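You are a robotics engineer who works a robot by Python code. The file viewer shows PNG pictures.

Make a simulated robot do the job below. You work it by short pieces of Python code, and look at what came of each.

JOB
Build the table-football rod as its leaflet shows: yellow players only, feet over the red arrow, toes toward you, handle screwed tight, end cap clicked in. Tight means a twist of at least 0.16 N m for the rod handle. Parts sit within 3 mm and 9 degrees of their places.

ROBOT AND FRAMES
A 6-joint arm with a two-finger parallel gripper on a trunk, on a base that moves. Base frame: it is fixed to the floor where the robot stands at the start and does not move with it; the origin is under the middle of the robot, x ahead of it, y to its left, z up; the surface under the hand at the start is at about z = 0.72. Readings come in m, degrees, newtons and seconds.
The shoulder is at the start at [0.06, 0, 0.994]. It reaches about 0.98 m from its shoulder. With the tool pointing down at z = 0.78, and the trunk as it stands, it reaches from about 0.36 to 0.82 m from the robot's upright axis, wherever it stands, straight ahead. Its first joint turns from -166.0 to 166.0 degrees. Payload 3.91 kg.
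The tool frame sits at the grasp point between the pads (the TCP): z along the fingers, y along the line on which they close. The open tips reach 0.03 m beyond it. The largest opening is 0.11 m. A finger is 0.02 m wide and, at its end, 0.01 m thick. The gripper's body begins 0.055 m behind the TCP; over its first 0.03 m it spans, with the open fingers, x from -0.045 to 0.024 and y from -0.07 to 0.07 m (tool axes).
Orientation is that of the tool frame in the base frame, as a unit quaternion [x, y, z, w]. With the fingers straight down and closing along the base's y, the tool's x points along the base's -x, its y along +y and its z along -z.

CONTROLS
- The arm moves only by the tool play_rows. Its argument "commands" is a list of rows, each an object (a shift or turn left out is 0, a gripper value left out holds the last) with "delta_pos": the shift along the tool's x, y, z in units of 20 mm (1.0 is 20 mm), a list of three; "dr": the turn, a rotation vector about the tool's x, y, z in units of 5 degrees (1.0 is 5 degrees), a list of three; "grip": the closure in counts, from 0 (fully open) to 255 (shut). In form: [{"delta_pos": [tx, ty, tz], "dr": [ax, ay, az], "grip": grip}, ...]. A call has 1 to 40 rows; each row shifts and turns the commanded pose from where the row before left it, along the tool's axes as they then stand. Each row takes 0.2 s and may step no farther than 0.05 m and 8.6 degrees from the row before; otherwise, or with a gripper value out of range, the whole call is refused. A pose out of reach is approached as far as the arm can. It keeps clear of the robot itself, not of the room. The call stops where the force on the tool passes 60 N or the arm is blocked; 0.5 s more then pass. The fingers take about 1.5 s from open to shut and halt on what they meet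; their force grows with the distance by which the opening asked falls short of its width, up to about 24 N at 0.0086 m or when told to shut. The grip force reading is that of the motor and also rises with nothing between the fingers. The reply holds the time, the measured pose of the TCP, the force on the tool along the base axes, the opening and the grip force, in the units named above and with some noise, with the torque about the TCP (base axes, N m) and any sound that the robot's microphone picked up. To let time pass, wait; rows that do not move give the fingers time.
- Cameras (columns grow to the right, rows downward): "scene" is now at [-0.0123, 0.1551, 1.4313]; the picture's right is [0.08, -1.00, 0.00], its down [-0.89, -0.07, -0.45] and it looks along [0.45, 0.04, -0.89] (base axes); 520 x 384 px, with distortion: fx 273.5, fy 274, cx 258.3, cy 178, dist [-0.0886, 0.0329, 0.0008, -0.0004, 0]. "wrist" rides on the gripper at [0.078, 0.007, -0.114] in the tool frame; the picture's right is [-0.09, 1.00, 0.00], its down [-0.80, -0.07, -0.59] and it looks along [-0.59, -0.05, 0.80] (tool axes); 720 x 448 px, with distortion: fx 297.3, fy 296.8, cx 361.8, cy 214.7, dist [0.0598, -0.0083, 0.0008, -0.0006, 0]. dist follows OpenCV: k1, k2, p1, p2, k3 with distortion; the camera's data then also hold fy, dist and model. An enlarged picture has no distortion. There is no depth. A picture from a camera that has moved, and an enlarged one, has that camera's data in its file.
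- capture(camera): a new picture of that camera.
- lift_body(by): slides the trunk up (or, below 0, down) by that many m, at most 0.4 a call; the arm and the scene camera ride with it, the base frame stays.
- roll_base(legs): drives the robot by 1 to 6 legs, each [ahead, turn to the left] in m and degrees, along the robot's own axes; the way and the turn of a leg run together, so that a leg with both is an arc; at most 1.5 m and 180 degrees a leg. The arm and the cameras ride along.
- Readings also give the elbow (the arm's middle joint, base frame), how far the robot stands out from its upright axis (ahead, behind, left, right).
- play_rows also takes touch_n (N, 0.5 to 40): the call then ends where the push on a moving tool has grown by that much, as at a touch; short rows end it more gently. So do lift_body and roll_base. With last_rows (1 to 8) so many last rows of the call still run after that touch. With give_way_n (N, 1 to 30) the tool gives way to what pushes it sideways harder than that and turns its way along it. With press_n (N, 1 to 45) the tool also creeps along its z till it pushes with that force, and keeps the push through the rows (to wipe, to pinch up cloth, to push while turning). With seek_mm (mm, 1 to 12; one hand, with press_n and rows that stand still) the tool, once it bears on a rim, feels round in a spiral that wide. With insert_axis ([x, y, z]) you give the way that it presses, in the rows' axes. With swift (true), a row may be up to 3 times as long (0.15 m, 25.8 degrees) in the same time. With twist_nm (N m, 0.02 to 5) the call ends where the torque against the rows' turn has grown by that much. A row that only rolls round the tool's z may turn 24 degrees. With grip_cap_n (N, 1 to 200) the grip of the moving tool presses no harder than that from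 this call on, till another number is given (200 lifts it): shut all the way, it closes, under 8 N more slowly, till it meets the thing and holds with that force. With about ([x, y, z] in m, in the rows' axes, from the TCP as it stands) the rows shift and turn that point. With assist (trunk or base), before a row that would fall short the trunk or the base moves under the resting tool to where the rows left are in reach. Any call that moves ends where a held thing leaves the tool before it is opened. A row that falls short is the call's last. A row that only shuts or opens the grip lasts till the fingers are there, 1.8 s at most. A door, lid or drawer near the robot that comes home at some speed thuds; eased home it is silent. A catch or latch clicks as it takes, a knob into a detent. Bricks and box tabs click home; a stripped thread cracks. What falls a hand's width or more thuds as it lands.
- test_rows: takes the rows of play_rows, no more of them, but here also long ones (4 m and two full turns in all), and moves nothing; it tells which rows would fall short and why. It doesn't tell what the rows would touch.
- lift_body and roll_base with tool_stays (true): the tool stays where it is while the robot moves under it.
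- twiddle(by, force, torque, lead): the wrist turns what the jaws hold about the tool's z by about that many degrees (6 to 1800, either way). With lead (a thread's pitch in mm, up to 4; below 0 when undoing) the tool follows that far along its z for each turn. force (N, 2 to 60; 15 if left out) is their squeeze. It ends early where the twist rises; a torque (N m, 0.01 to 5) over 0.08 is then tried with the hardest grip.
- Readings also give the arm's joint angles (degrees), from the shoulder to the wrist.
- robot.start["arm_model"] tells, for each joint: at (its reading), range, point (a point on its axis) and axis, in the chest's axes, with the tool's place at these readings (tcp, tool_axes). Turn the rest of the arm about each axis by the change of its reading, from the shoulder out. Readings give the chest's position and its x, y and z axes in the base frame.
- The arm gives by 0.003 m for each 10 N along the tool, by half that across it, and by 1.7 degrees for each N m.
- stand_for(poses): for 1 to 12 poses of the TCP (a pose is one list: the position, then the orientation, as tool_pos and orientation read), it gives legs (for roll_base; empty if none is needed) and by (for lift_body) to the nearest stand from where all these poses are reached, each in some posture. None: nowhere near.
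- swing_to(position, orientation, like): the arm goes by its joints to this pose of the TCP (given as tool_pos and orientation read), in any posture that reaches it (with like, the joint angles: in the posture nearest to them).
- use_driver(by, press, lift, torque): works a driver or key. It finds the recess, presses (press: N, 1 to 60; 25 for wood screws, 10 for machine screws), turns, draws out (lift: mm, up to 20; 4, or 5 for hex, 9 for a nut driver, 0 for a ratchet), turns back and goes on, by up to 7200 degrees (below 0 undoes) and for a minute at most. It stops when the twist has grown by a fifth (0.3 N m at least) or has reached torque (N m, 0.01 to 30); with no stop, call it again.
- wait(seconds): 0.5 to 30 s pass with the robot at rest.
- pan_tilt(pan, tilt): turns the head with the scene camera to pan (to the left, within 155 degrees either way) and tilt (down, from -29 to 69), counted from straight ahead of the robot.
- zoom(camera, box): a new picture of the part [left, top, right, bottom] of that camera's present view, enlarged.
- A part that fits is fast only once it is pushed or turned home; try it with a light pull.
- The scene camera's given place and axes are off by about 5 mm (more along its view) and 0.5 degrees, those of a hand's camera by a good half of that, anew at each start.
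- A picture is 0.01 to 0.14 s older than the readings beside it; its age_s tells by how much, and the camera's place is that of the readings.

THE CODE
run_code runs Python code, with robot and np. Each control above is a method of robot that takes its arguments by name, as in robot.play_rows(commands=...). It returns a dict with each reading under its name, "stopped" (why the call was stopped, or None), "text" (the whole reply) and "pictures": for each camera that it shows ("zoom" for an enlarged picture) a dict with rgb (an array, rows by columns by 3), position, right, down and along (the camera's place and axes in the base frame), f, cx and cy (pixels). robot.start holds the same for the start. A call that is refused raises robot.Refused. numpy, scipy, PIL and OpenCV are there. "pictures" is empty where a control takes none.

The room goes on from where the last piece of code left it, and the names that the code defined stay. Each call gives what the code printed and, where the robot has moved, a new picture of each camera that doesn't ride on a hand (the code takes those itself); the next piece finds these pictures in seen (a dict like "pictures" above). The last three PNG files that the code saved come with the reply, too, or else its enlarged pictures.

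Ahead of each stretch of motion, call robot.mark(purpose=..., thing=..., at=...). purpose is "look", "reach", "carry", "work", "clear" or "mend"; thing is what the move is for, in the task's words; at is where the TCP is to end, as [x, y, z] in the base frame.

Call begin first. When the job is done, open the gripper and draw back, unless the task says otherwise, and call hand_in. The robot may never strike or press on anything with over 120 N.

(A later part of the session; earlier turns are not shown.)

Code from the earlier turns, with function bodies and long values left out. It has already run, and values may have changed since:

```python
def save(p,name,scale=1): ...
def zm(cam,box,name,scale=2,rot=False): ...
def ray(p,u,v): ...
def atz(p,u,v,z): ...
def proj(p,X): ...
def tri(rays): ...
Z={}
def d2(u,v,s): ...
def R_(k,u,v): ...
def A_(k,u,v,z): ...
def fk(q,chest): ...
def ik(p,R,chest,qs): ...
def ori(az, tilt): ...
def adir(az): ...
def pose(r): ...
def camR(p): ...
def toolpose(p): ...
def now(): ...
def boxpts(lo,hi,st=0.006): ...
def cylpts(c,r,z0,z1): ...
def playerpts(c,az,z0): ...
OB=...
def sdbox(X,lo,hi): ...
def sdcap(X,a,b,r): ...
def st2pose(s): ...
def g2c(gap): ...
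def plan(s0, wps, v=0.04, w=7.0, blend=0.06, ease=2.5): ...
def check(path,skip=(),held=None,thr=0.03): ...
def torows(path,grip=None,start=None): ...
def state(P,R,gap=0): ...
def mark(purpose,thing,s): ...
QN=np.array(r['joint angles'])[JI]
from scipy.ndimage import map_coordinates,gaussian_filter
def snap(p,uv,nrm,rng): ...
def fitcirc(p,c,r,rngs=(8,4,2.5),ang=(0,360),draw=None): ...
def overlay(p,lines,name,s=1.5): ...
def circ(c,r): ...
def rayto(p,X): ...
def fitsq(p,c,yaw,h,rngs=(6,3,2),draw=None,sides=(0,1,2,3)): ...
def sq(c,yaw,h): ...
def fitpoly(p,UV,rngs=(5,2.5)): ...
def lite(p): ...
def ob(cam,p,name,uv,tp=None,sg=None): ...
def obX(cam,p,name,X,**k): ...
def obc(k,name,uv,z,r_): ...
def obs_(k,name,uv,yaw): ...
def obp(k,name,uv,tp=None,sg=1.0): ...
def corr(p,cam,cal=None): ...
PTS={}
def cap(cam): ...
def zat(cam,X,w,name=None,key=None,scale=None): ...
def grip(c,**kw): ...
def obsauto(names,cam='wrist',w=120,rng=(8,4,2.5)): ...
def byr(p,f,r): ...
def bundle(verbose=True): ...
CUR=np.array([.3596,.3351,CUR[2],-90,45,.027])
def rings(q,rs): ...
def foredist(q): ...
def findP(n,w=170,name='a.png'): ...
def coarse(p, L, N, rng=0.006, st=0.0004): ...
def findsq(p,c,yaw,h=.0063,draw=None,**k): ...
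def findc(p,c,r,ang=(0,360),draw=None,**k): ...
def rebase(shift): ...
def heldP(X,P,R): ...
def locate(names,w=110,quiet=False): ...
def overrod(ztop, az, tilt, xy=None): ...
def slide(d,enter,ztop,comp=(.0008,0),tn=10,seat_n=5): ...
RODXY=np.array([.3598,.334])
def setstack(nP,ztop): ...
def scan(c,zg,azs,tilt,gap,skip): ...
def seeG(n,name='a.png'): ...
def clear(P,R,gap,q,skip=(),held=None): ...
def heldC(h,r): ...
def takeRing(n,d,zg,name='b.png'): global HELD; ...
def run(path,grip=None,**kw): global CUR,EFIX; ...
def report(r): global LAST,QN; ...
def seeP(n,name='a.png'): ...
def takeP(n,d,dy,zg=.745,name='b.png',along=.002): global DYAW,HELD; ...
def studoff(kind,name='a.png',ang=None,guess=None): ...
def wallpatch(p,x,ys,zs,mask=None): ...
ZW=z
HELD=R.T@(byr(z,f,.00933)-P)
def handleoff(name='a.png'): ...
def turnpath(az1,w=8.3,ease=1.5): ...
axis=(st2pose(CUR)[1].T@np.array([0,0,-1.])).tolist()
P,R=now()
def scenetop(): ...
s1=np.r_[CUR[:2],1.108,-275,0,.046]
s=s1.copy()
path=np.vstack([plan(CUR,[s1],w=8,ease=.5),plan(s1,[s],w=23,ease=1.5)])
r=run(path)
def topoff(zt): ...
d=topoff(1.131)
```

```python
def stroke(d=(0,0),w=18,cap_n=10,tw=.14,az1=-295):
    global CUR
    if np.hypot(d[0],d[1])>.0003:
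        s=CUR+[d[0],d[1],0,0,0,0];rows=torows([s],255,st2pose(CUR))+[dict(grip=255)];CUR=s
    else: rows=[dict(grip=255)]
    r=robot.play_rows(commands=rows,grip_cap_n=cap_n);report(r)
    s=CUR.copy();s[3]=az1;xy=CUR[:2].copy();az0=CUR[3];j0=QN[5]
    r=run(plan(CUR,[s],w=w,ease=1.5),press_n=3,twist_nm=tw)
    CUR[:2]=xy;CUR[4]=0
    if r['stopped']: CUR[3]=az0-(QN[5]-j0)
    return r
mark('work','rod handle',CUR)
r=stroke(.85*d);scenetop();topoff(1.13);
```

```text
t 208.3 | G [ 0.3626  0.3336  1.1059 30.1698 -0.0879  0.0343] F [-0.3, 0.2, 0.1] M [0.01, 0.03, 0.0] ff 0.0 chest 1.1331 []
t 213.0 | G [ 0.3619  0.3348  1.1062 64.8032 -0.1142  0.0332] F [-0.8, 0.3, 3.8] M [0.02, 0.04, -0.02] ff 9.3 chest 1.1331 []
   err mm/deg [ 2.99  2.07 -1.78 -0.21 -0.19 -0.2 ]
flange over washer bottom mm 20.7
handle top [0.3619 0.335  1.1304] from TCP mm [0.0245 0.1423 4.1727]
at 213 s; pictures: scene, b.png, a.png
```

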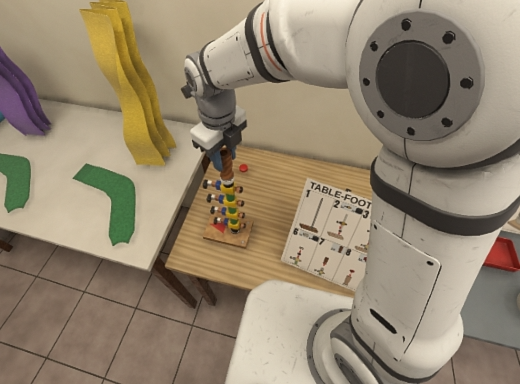

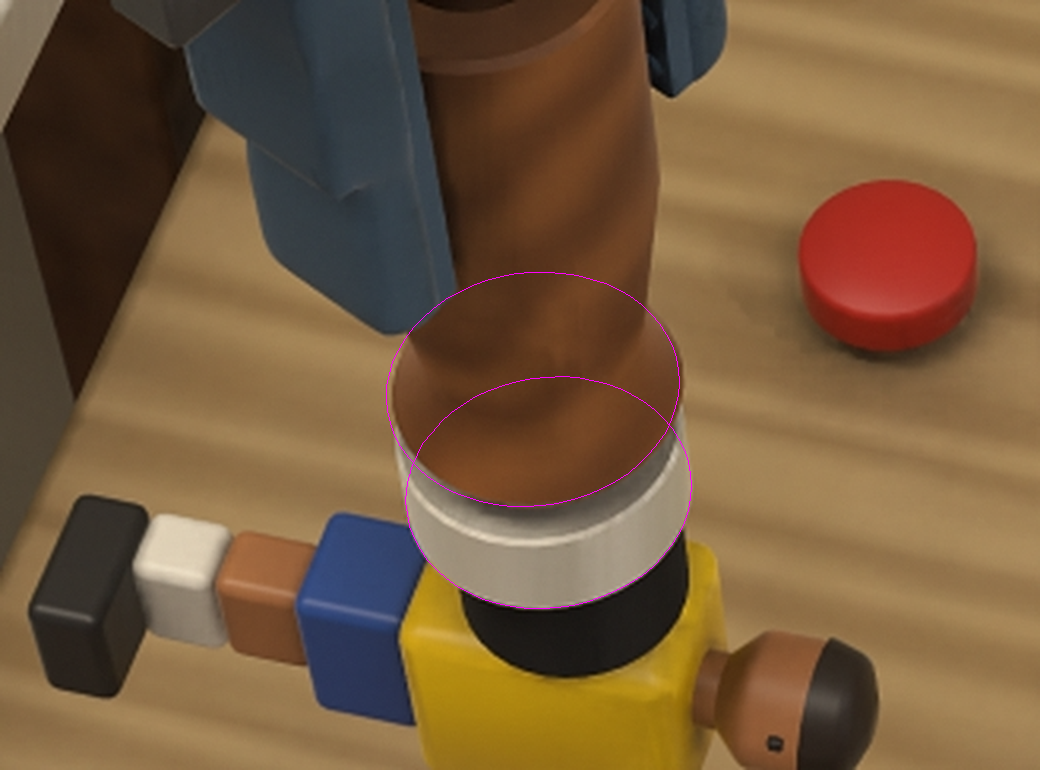

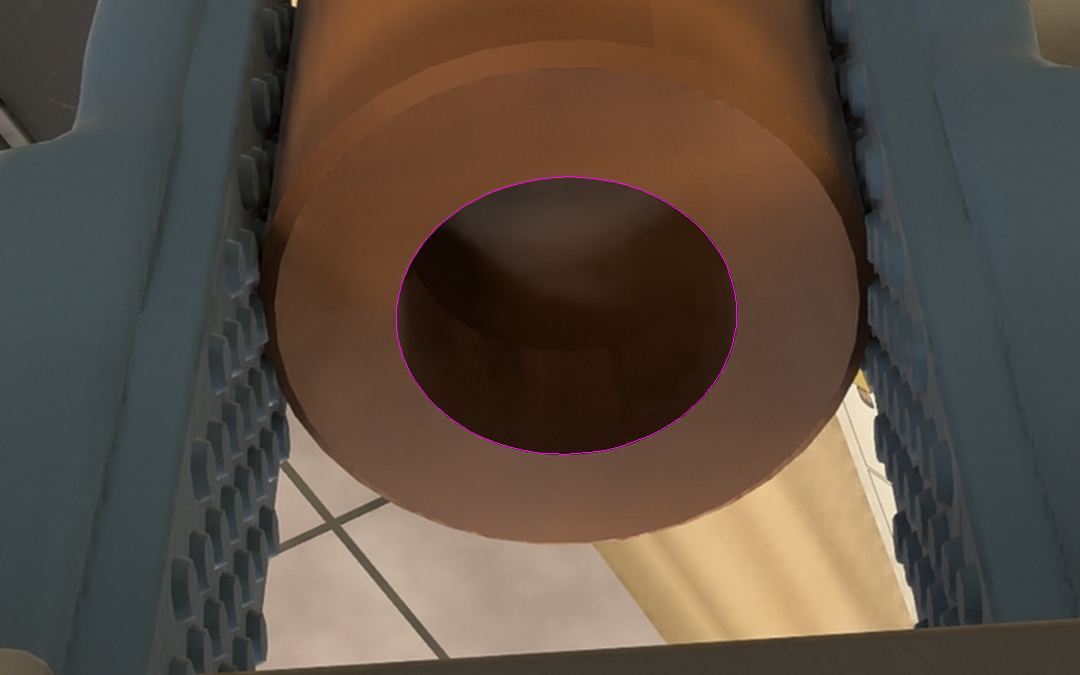

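```python
def windback(az=30):
    global CUR
    s=CUR.copy();s[3]=az;s[5]=.044
    rows=[dict(grip=g2c(.044))]+torows(plan(CUR,[s],w=23.5,ease=1.5),None,st2pose(CUR))
    r=robot.play_rows(commands=rows);CUR=s;report(r);CUR[2]=state(*now())[2];return r
h0=.0207
for i in range(3):
    mark('work','rod handle',CUR)
    r=windback();assert not r['stopped']
    d=topoff(1.1095+h0)
    r=stroke(d*.7 if np.hypot(d[0],d[1])>.0007 else (0,0));h=scenetop()
    adv=h0-h;h0=h
    if r['stopped'] or adv<.0007: break
```

```text
t 216.8 | G [ 0.3601  0.3345  1.1044 30.22    0.1446  0.044 ] F [0.2, -0.3, -0.8] M [0.03, 0.0, 0.01] ff 0.0 chest 1.1331 []
handle top [0.3602 0.3345 1.1285] from TCP mm [ 0.2191 -0.075   4.1134]
t 218.0 | G [ 0.3613  0.334   1.1059 30.1745  0.1525  0.0339] F [0.3, -0.5, 0.6] M [0.0, -0.01, 0.01] ff 8.8 chest 1.1331 ['mean force: [0.21, -0.47, 0.04]']
t 222.5 | G [ 0.3614  0.3332  1.1049 64.7501 -0.1427  0.0337] F [-0.5, 0.5, 3.8] M [0.02, 0.03, 0.03] ff 9.1 chest 1.1331 []
   err mm/deg [ 2.46  0.5   0.52 -0.17 -0.03 -0.25]
flange over washer bottom mm 19.4
t 226.5 | G [ 0.3611  0.3331  1.1032 29.9095  0.1423  0.0434] F [0.3, -0.6, 0.4] M [0.03, -0.01, 0.03] ff 0.0 chest 1.1331 []
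handle top [0.3606 0.3334 1.129 ] from TCP mm [-0.3371  0.3271  5.7908]
t 228.0 | G [ 0.3621  0.3341  1.1011 30.0037  0.145   0.0334] F [-0.7, 0.3, -0.2] M [-0.02, -0.02, 0.01] ff 9.7 chest 1.133 ['mean force: [-0.02, 0.19, -0.09]']
t 232.5 | G [ 0.3624  0.3344  1.101  64.7496 -0.2623  0.0334] F [0.2, -0.4, 2.4] M [-0.05, 0.06, 0.02] ff 8.8 chest 1.1331 []
   err mm/deg [ 3.5   1.69 -2.17 -0.39 -0.21 -0.25]
flange over washer bottom mm 18.4
t 236.4 | G [ 0.3599  0.3338  1.0983 29.8439 -0.0242  0.0438] F [0.3, 0.2, -0.7] M [0.0, 0.0, 0.02] ff 0.0 chest 1.1331 []
handle top [0.3601 0.3343 1.1266] from TCP mm [0.2335 0.4317 8.2754]
t 237.9 | G [ 0.3601  0.3339  1.098  29.9004 -0.0232  0.0337] F [-0.6, 1.1, 0.4] M [-0.01, 0.02, -0.02] ff 9.6 chest 1.1331 ['mean force: [-0.17, 0.06, 0.44]']
t 240.6 | G [   0.3589    0.335     1.0976 -120.7041    0.0422    0.0329] F [0.7, 1.6, 0.5] M [0.05, 0.01, -0.03] ff 10.0 chest 1.1331 ['stopped in row 11: the torque grew by the amount asked; the commanded pose is now the measured one']
flange over washer bottom mm 18.0
at 241 s; pictures: scene, a.png, b.png
```

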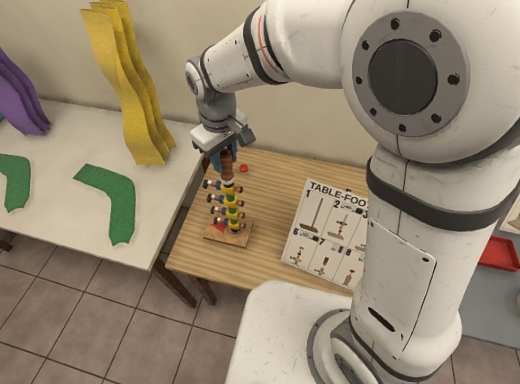

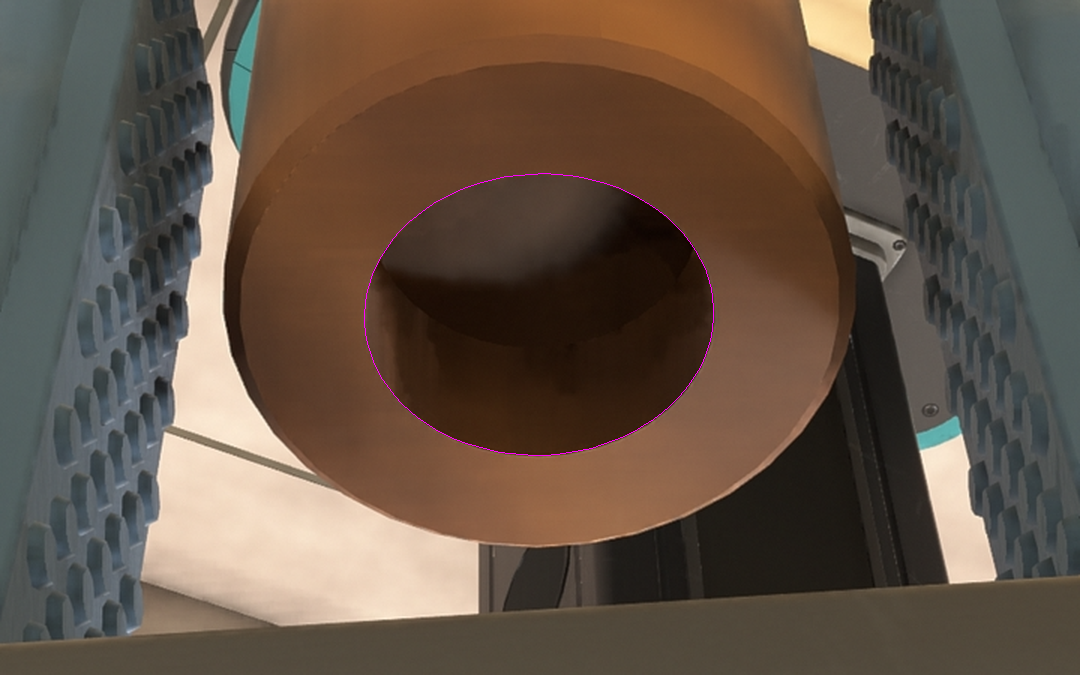

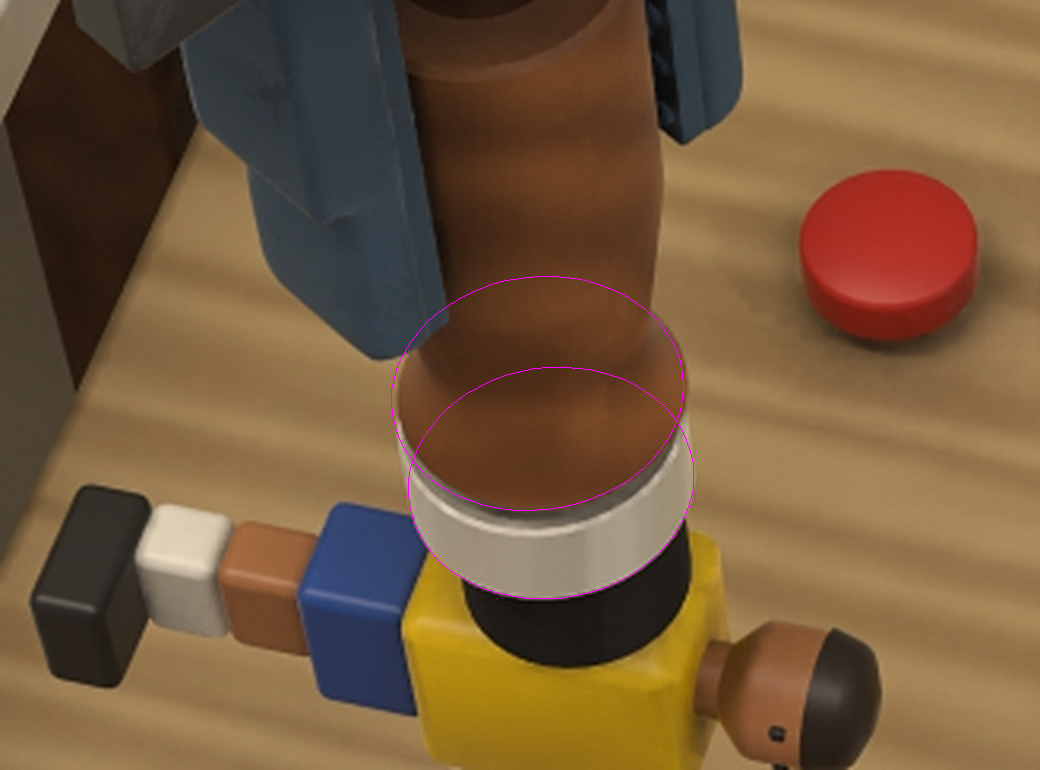

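```python
print(CUR)
s=state(*now());CUR[:3]=s[:3];CUR[3]=s[3]
mark('work','rod handle',CUR)
r=robot.play_rows(commands=[dict(grip=255),dict(grip=255)],grip_cap_n=200);report(r)
zat('wrist',np.r_[RODXY,1.11],200,'c.png')
s=CUR.copy();s[3]-=60;az0=CUR[3];j0=QN[5];xy=CUR[:2].copy()
r=run(plan(CUR,[s],w=1.6,ease=.5),twist_nm=.25);print('turned',QN[5]-j0)
CUR[4]=0;scenetop();zat('wrist',np.r_[RODXY,1.11],200,'a.png');
```

```text
[   0.3589    0.3327    1.0976 -120.5       0.        0.044 ]
t 241.0 | G [   0.3588    0.3351    1.0977 -120.6787    0.0778    0.0327] F [0.5, 0.0, 1.6] M [-0.05, 0.03, 0.03] ff 23.5 chest 1.1331 ['mean force: [0.46, 0.47, 0.49]']
t 242.2 | G [   0.3598    0.3356    1.0981 -123.5613    0.0934    0.0327] F [0.3, 0.8, 0.7] M [0.03, 0.0, -0.1] ff 23.4 chest 1.1331 ['stopped in row 3: the torque grew by the amount asked; the commanded pose is now the measured one']
turned 2.9000000000000004
flange over washer bottom mm 18.0
at 242 s; pictures: scene, c.png, b.png, a.png
```

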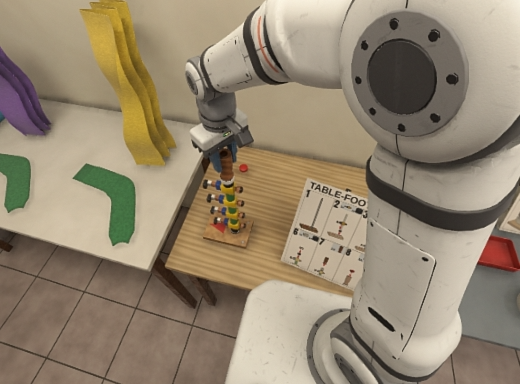

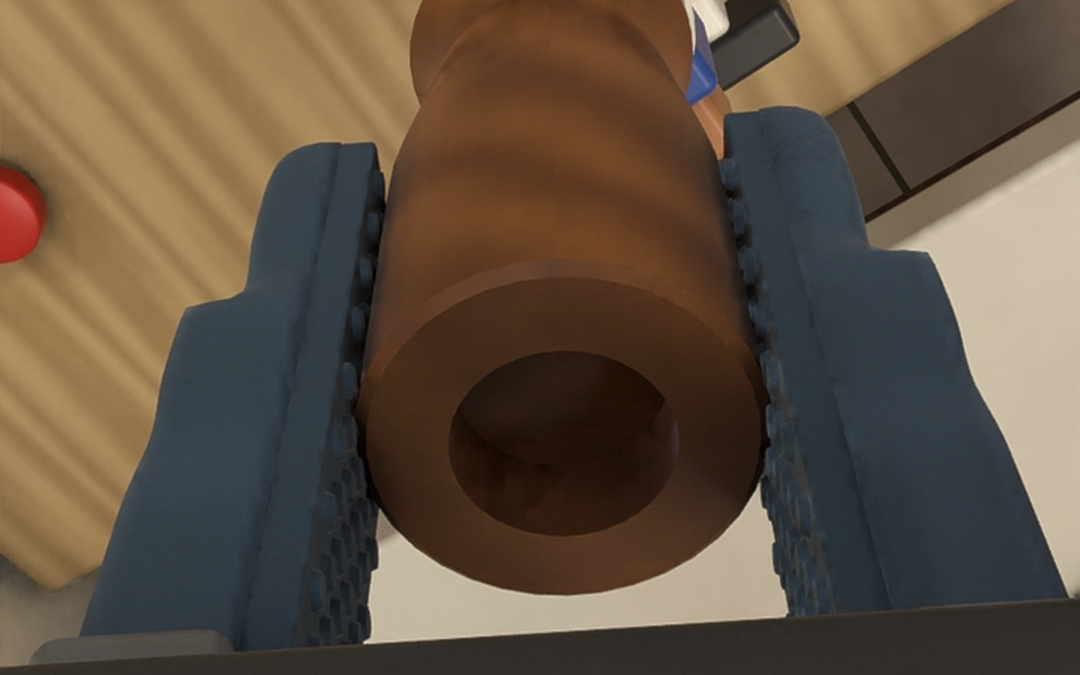

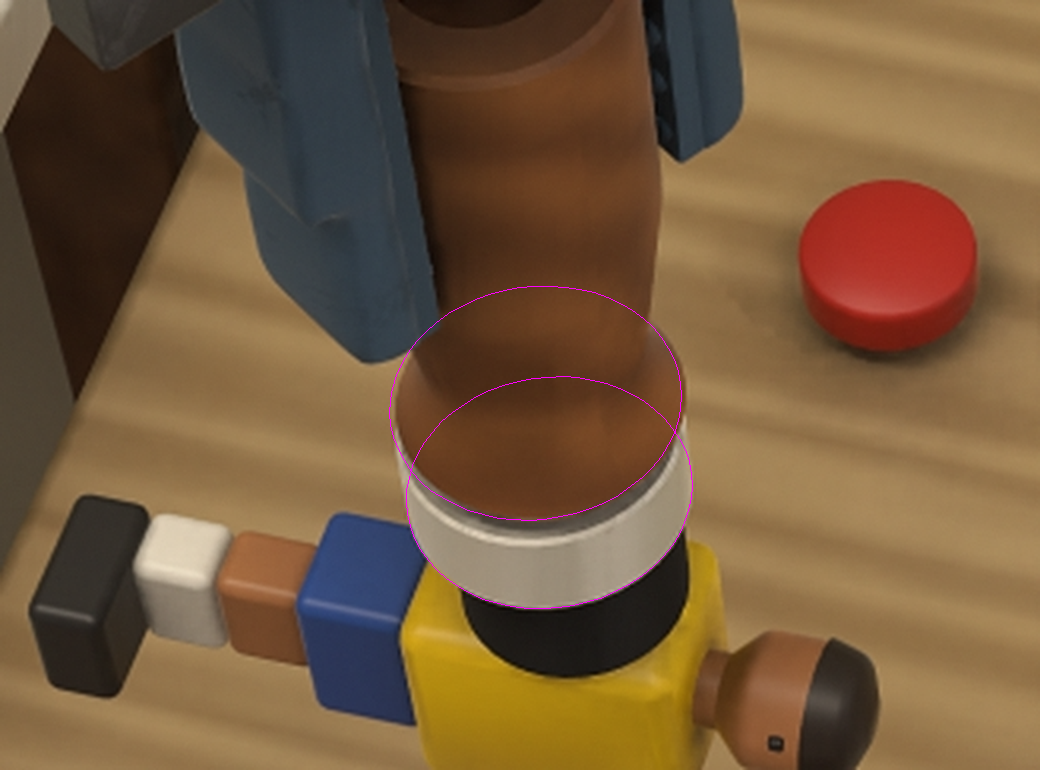

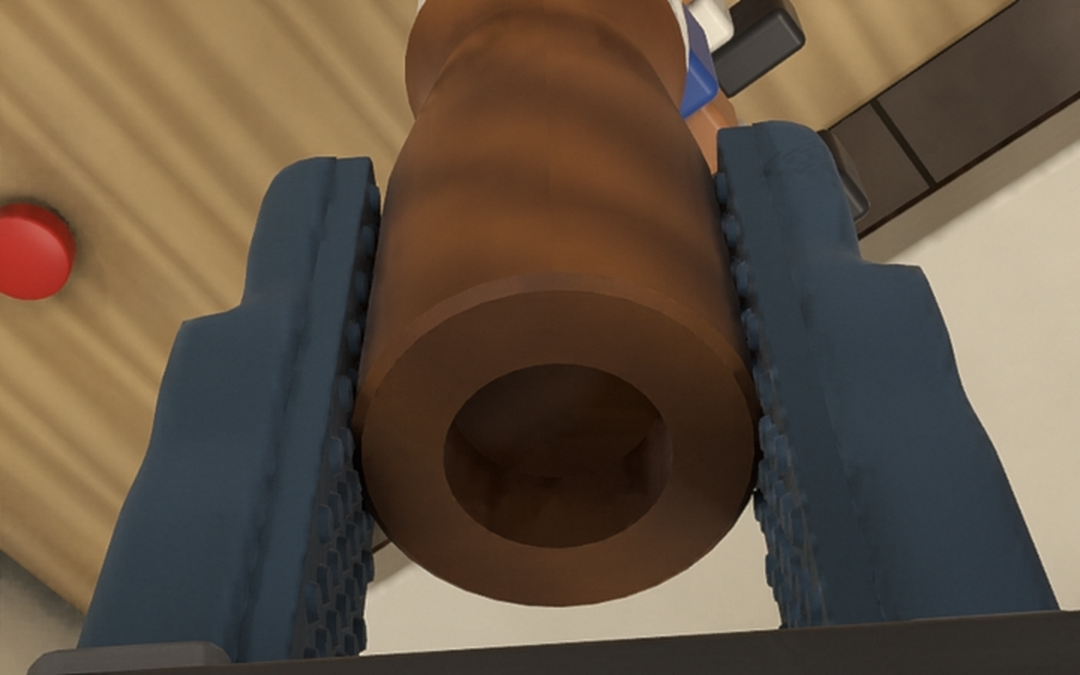

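```python
z=corr(Z['s_top'],'s');t=atz(z,*d2(459,197,2),1.062);print(t)
def height_on(z,uv,xy):
    o,dd=ray(z,*uv);k=((xy-o[:2])@dd[:2])/(dd[:2]@dd[:2]);X=o+k*dd;return X[2],np.linalg.norm(X[:2]-xy)
print('chamfer foot',height_on(z,d2(552,377,2),t[:2]+[-.006,-.006]),height_on(z,d2(432,372,2),t[:2]+[-.006,.006]))
print('shoulder top',height_on(z,d2(530,342,2),t[:2]+[-.0042,-.0042]),height_on(z,d2(447,338,2),t[:2]+[-.0042,.0042]))
z=ZW;wf=findc(z,np.r_[RODXY,1.046],.0089,ang=(0,180),rng=.003);wt=byr(z,wf,.0089);print('washer top',wt)
c=np.array([.3591,.3351,0])
for uv,h in [((596,218),.006),((687,380),.006),((434,314),.006),((586,266),.0042),((650,381),.0042),((469,333),.0042)]:
    X=atz(z,*d2(*uv,1.5),1.046);xy=c[:2]+h*np.sign(X[:2]-c[:2]);print(h,np.round(height_on(z,d2(*uv,1.5),xy),4))
p=zat('scene',[.295,-.035,.757],42,'a.png');p=zat('scene',[.31,-.12,.82],60,'b.png')
zat('scene',[.625,.38,.732],40,'c.png','scap');
```

```text
[0.3585 0.3334 1.062 ]
chamfer foot (np.float64(1.045264957969282), np.float64(9.497401348703374e-06)) (np.float64(1.0449128847519524), np.float64(2.7777350882234772e-05))
shoulder top (np.float64(1.0479422479898906), np.float64(5.937214419405032e-05)) (np.float64(1.0477164744011997), np.float64(8.506569061363163e-05))
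washer top [0.3586 0.3353 1.0456]
0.006 [1.0435 0.0001]
0.006 [1.0434 0.0001]
0.006 [1.0447 0.    ]
0.0042 [1.0468 0.0001]
0.0042 [1.0467 0.0001]
0.0042 [1.0474 0.0001]
at 242 s; pictures: a.png, b.png, c.png
```

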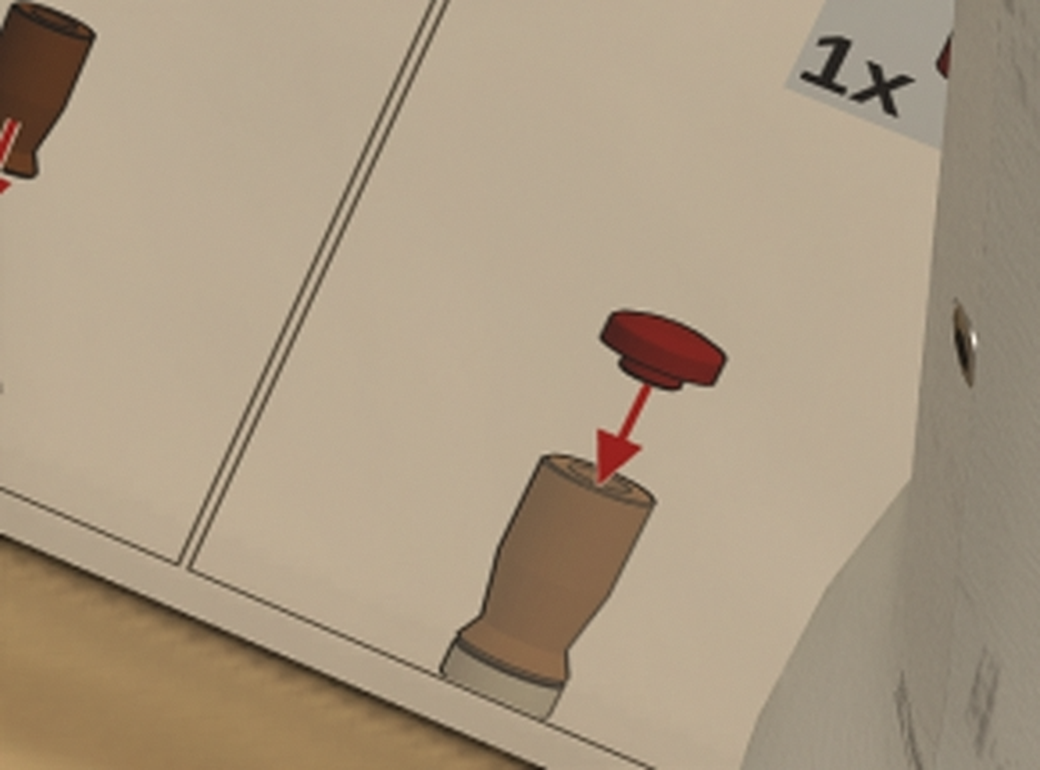

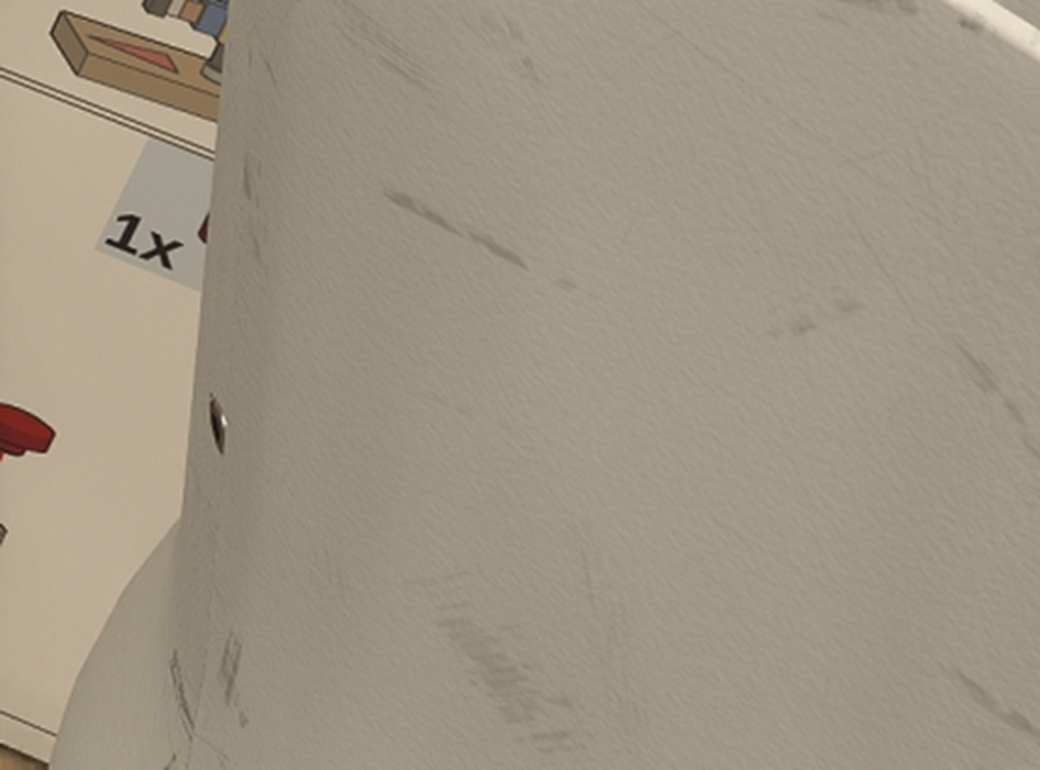

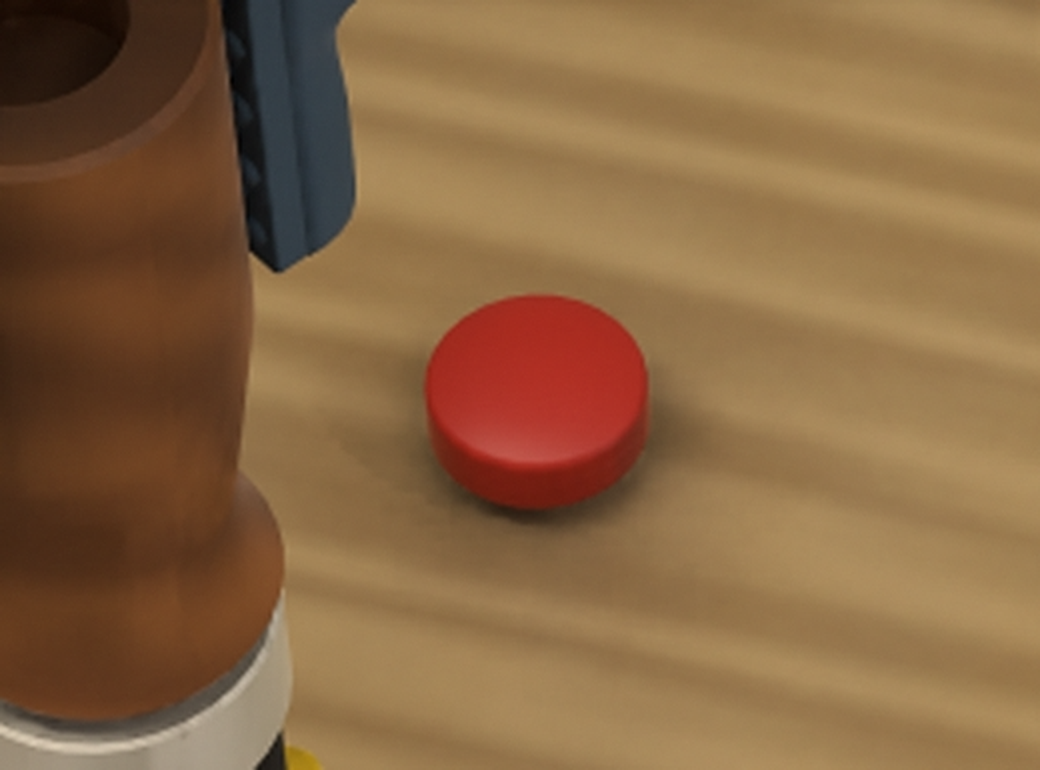

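```python
z=Z['scap'];ft=fitcirc(z,A_('scap',537,380,.7385),.017,rngs=(4,2),ang=(-60,100));fb=fitcirc(z,A_('scap',539,425,.7285),.017,rngs=(4,2),ang=(120,280));print(ft,fb)
PTS['cap']=np.r_[ft[0][:2],.7385];OB['cap']=cylpts(PTS['cap'],.017,.72,.74)
OB['rod']=cylpts(RODXY,.017,1.046,1.127)
g=state(*now());CUR[:3]=[.3598,.334,1.098];CUR[3]=g[3]
sC=np.r_[PTS['cap'][:2],.7395,-140,0,.056]
s0=CUR.copy();s0[5]=.056
path=plan(s0,[[.361,.3345,1.185,CUR[3],0,.056],[.47,.35,1.17,-130,0,.056],sC+[-.015,0,.14,0,0,0],sC+[0,0,.03,0,0,0]],v=.038,blend=[.025,.06,.06])
check(np.vstack([path,sC]),thr=.06)
```

```text
(array([0.6223, 0.3793, 0.7385]), np.float64(0.016642732311314235), 7.585842452331043e-06) (array([0.6226, 0.3794, 0.7285]), np.float64(0.016815736709189393), 1.4672545037907464e-05)
19 rows; q range [-48.   9.  62.  -0.  44.  -9.] [-34.  74. 112.  -0.  67.  -6.] max step [2.7 4.8 5.4 0.1 5.7 0.6]
    rod (0.011, 'fing', [0.36, 0.334, 1.139])
    rod/arm (0.05, 'elb', [0.622, 0.379, 0.74])
    wall (0.057, 'body', [0.622, 0.379, 0.74])
    cap (0.011, 'fing', [0.622, 0.379, 0.74])
    stack (0.057, 'fing', [0.36, 0.334, 1.111])
at 242 s; pictures: none, as the robot has not moved
```

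```python
mark('clear','rod handle',path[3]);grip(g2c(.056));d=topoff(1.126);HTOP=now()[0]+d
mark('reach','end cap',sC);r=run(path)
def seeCap(c,name='a.png',rng=.004):
    az=state(*now())[3];z=zat('wrist',c-[0,0,.005],150,None,'wc')
    ft=findc(z,c,.0168,ang=(az+95,az+265),rng=rng);fb=findc(z,c-[0,0,.010],.017,ang=(az-80,az+80),rng=rng)
    overlay(z,[circ(ft[0],ft[1]),circ(fb[0],fb[1])],name);print('top rim',ft,byr(z,ft,.017),'\nlower rim',fb,byr(z,fb,.017));return z,ft,fb
z,ft,fb=seeCap(PTS['cap']);zat('scene',np.r_[RODXY,1.07],90,'b.png');
```

```text
t 242.9 | G [   0.3599    0.3357    1.0977 -123.5665    0.1089    0.0566] F [0.2, 0.2, 0.0] M [0.0, 0.03, -0.04] ff 0.1 chest 1.1331 ['mean force: [0.02, 0.2, 0.13]']
handle top [0.3594 0.3349 1.1275] from TCP mm [-0.5242 -0.8248  9.7359]
t 247.0 | G [   0.6221    0.3815    0.7695 -139.6557    0.321     0.0566] F [0.0, -0.1, -0.3] M [0.04, 0.03, -0.02] ff 0.1 chest 1.1331 []
   err mm/deg [-0.12  2.23 -0.04 -0.23  0.23  0.34]
top rim (array([0.6241, 0.3809, 0.7385]), np.float64(0.016652158837753988), 3.4333070129526425e-05) [0.6254 0.3819 0.735 ] 
lower rim (array([0.6244, 0.3811, 0.7285]), np.float64(0.016938331747239275), 2.98671603415554e-05) [0.6246 0.3813 0.7279]
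at 247 s; pictures: scene, a.png, b.png
```

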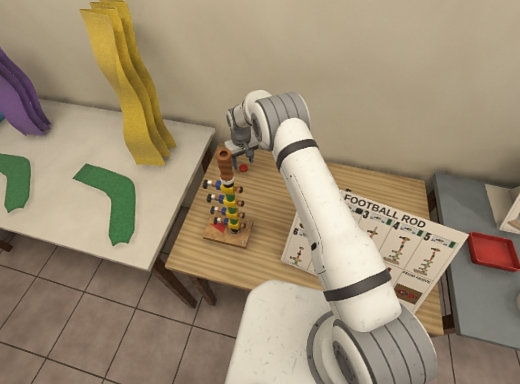

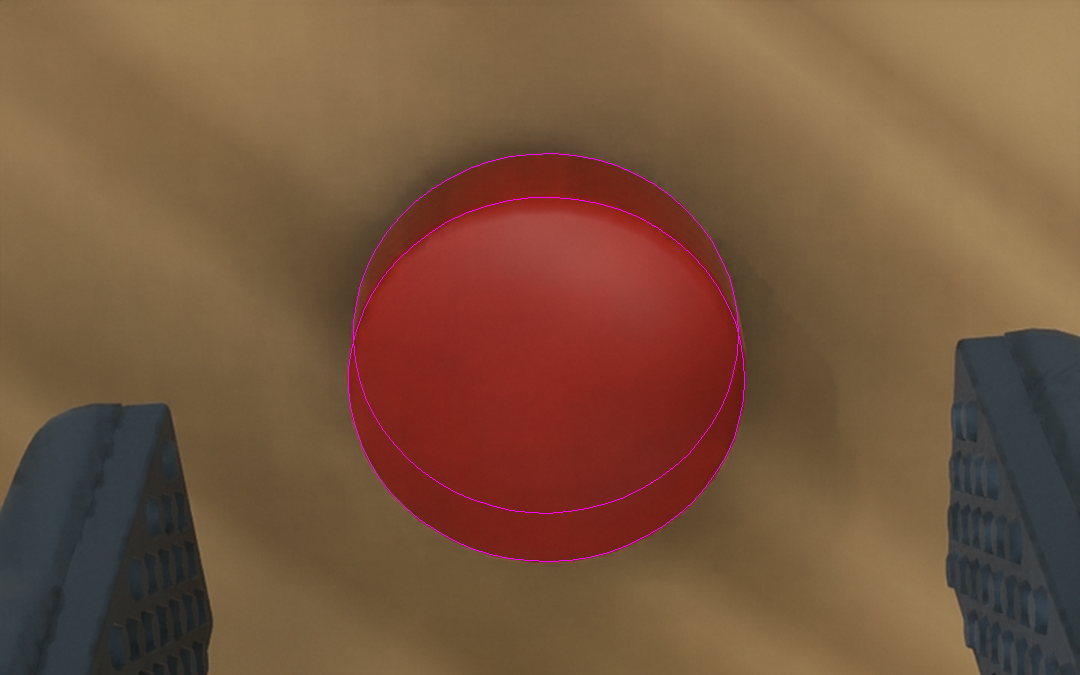

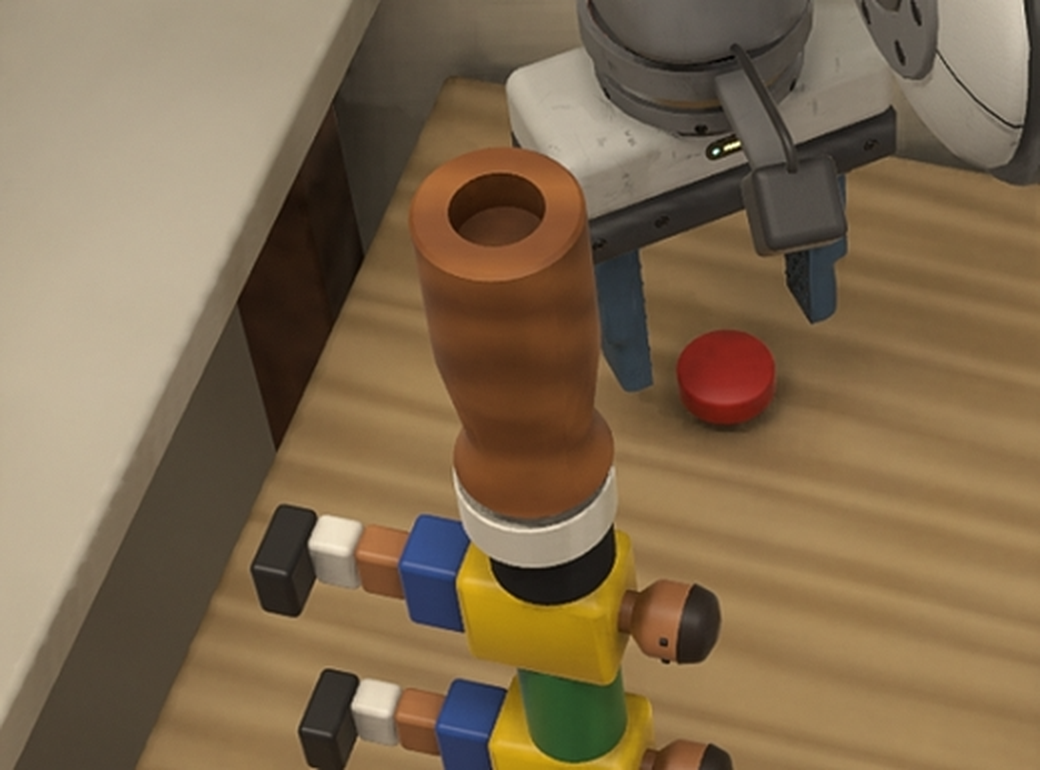

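```python
g=state(*now());cb=byr(z,fb,.017);d=cb-g[:3];print(d)
s=CUR+[d[0],d[1],d[2]+.0115,0,0,0]
r=run(plan(CUR,[s],v=.012,ease=2));assert not r['stopped']
z,ft,fb=seeCap(cb+[0,0,.01]);P,R=now();o=R.T@(byr(z,fb,.017)-P);print('lower rim in tool',o)
if abs(o[1])<.0015 and .0300<o[2]<.0335:
    r=grip(255)
    z,ft,fb=seeCap(cb+[0,0,.01]);P,R=now();HELD=R.T@(byr(z,fb,.017)-P);print(HELD)
```

```text
[ 0.0025 -0.0003 -0.0416]
t 248.2 | G [   0.6243    0.3802    0.7377 -139.6158    0.3184    0.0566] F [0.3, 0.0, -1.1] M [0.02, -0.04, 0.0] ff 0.0 chest 1.1331 []
   err mm/deg [-0.38  1.13 -1.72 -0.29  0.17  0.38]
top rim (array([0.6235, 0.3801, 0.7379]), np.float64(0.016479241973938605), 2.974465955634005e-05) [0.6255 0.3816 0.7336] 
lower rim (array([0.6238, 0.3803, 0.7279]), np.float64(0.016807070052493808), 2.7717850123624294e-05) [0.6245 0.3809 0.7262]
lower rim in tool [-0.0007  0.0004  0.0315]
t 249.3 | G [   0.6241    0.38      0.738  -139.619     0.3186    0.032 ] F [-0.2, -0.7, -0.5] M [0.04, 0.03, 0.0] ff 24.1 chest 1.1331 ['mean force: [-0.06, 0.12, 0.01]']
top rim (array([0.6236, 0.3795, 0.7379]), np.float64(0.016464242237883103), 3.5697717791723094e-05) [0.6256 0.381  0.7335] 
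lower rim (array([0.624 , 0.3798, 0.7279]), np.float64(0.016800234283875556), 2.8584613334280834e-05) [0.6247 0.3803 0.7261]
[-0.0008 -0.0001  0.0318]
at 249 s; pictures: scene, a.png
```

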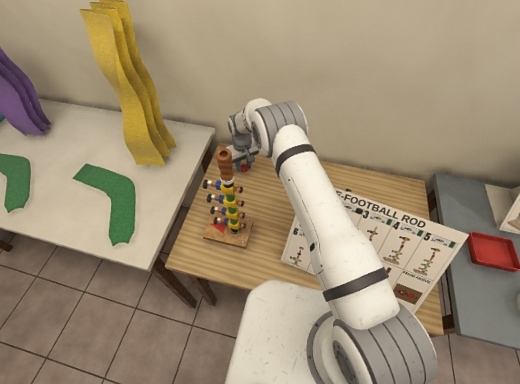

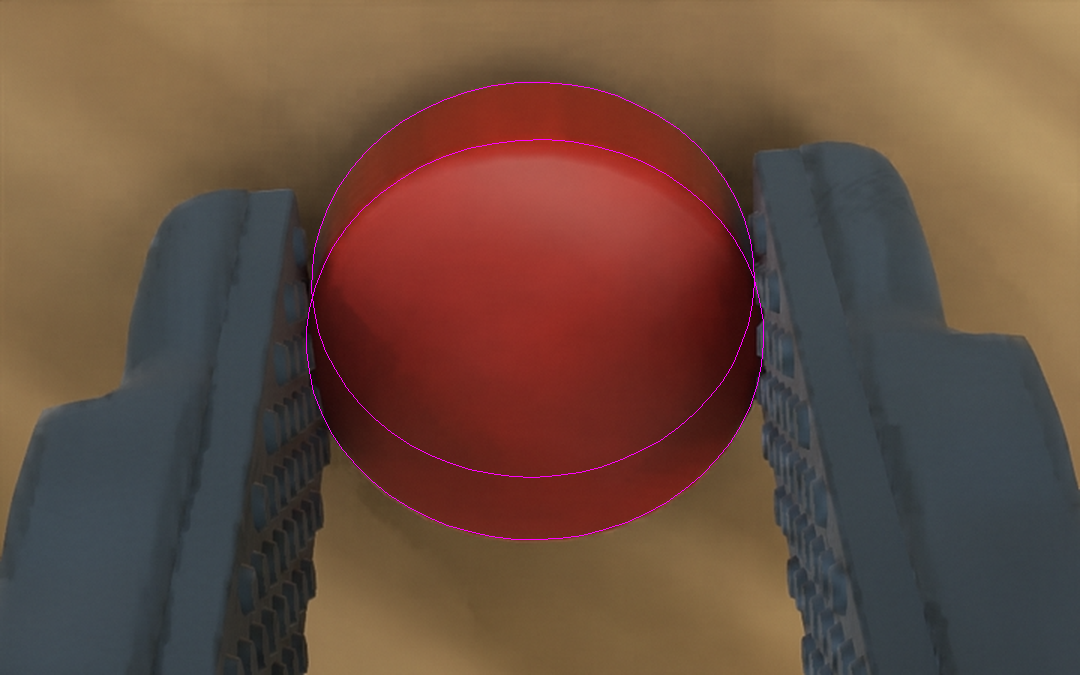

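```python
OB.pop('cap')
s=overrod(1.1465,-140,0)
path=plan(CUR,[[.612,.378,.86,-140,0,.033],[.46,.352,1.195,-140,0,.033],s+[0,0,.03,0,0,0],s],blend=[.05,.06,.02])
check(path,held=heldC(.008,.017))
mark('carry','end cap',overrod(1.1265,-140,0));r=run(path)
def capoff():
    P,R=now();az=state(P,R)[3];c=P+R@HELD;z=zat('wrist',c-[0,0,.008],150,None,'wc')
    fb=findc(z,c,.017,ang=(az-70,az+70),rng=.0012);cb=byr(z,fb,.017)
    ho=findc(z,np.r_[RODXY,1.1265],.016,ang=(az-60,az+60),rng=.003,st=.0003)
    hi=fitcirc(z,ho[0],.00933,rngs=(5,3,2),ang=(az-35,az+35))
    print('cap',cb,R.T@(cb-P),'\nhandle rim',ho,'hole',hi,'\noff',(ho[0]-cb)*1e3)
    overlay(z,[circ(cb,.017),circ(ho[0],ho[1]),circ(ho[0],.00933)],'a.png')
    zs=zat('scene',c,50,None,'sc');a=findc(zs,cb,.017,ang=(150,260),rng=.003);b=findc(zs,ho[0],.016,ang=(150,260),rng=.003);print('scene',a,b,(b[0]-a[0])*1e3)
    overlay(zs,[circ(a[0],a[1]),circ(b[0],b[1]),circ(b[0],.00933)],'b.png',2)
    A=tri([rayto(z,cb),rayto(zs,a[0])])[0];B=tri([rayto(z,ho[0]),rayto(zs,b[0])])[0];print('both views',(B-A)*1e3)
    return B-A
d=capoff()
```

```text
17 rows; q range [-48.   9.  63.  -0.  44.  -6.] [-34.  73. 108.  -0.  70.   8.] max step [2.7 5.1 6.2 0.4 3.7 2.7]
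    rod (0.012, 'held', [0.359, 0.334, 1.158])
t 253.1 | G [   0.3576    0.3367    1.156  -139.578     0.2796    0.032 ] F [-0.3, -0.9, 0.8] M [0.01, 0.01, -0.03] ff 24.2 chest 1.1331 []
   err mm/deg [-1.6   3.07 -2.31 -0.26  0.15  0.42]
cap [0.3583 0.3371 1.1437] [-0.0009 -0.0001  0.0323] 
handle rim (array([0.3595, 0.3351, 1.1265]), np.float64(0.016010555120035734), 2.45186448824021e-06) hole (array([0.3658, 0.3428, 1.1265]), np.float64(0.019082487768627608), 3.0140268174355667e-05) 
off [  1.1717  -1.9945 -17.2423]
scene (array([0.3594, 0.3365, 1.1437]), np.float64(0.01688089722510707), 4.233298519007618e-05) (array([0.3606, 0.3345, 1.1265]), np.float64(0.015976849616560432), 3.0025732509660064e-06) [  1.244   -1.9573 -17.2423]
both views [  1.3402  -1.8631 -17.3238]
at 253 s; pictures: scene, a.png, b.png
```

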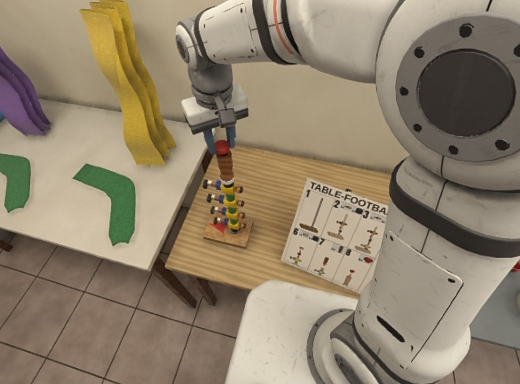

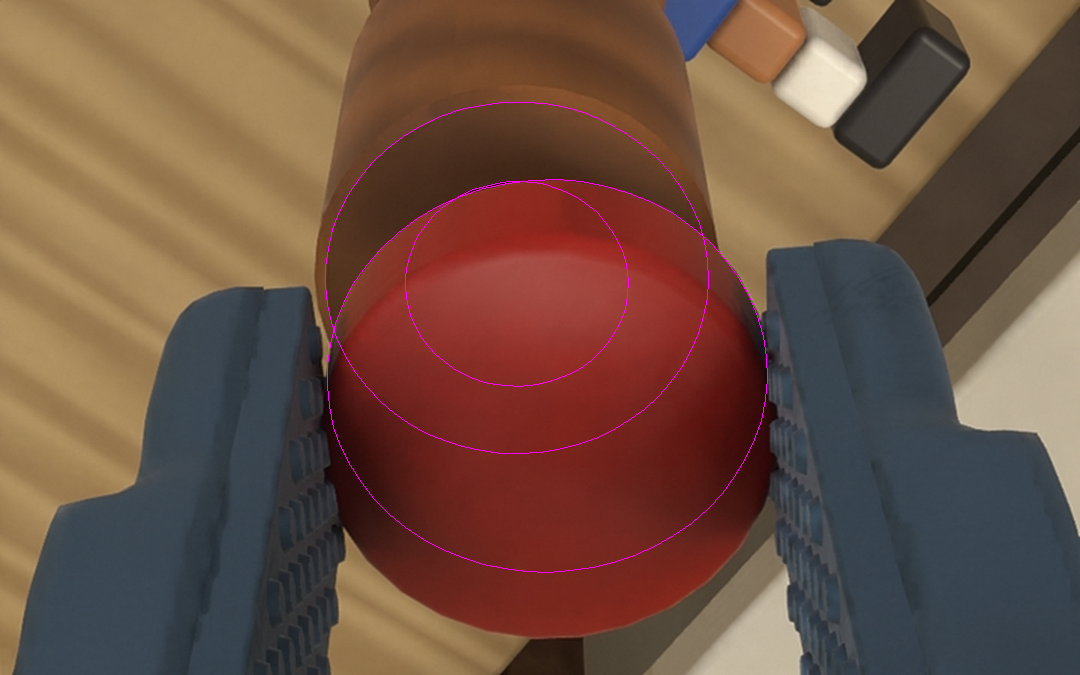

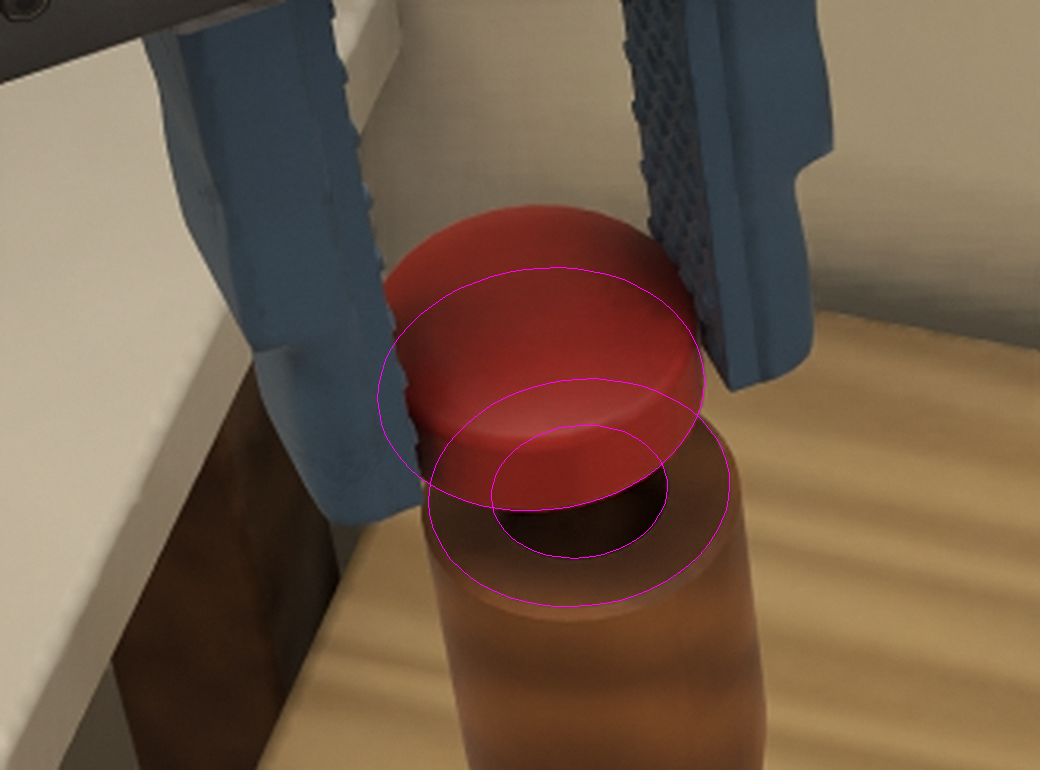

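```python
s1=CUR+[.0011,-.0017,-.003,0,0,0];s=s1+[0,0,-.0165,0,0,0]
r=run(plan(CUR,[s1,s],v=.002,blend=.001,ease=1),touch_n=5);CUR[:2]=s[:2];CUR[3:5]=s[3:5]
P,R=now();print('lower rim',P+R@HELD)
zat('wrist',P+R@HELD,150,'a.png');zat('scene',P+R@HELD,50,'b.png');
```

```text
t 255.4 | G [   0.3616    0.3344    1.1457 -139.6585    0.3508    0.032 ] F [0.0, -0.3, 2.0] M [-0.01, 0.01, -0.01] ff 24.2 chest 1.133 ["stopped in row 9: the force on the tool changed by as much as was asked; the commanded pose now lies on the row's line, as far along as the tool got"]
lower rim [0.3622 0.3347 1.1339]
at 255 s; pictures: scene, a.png, b.png
```

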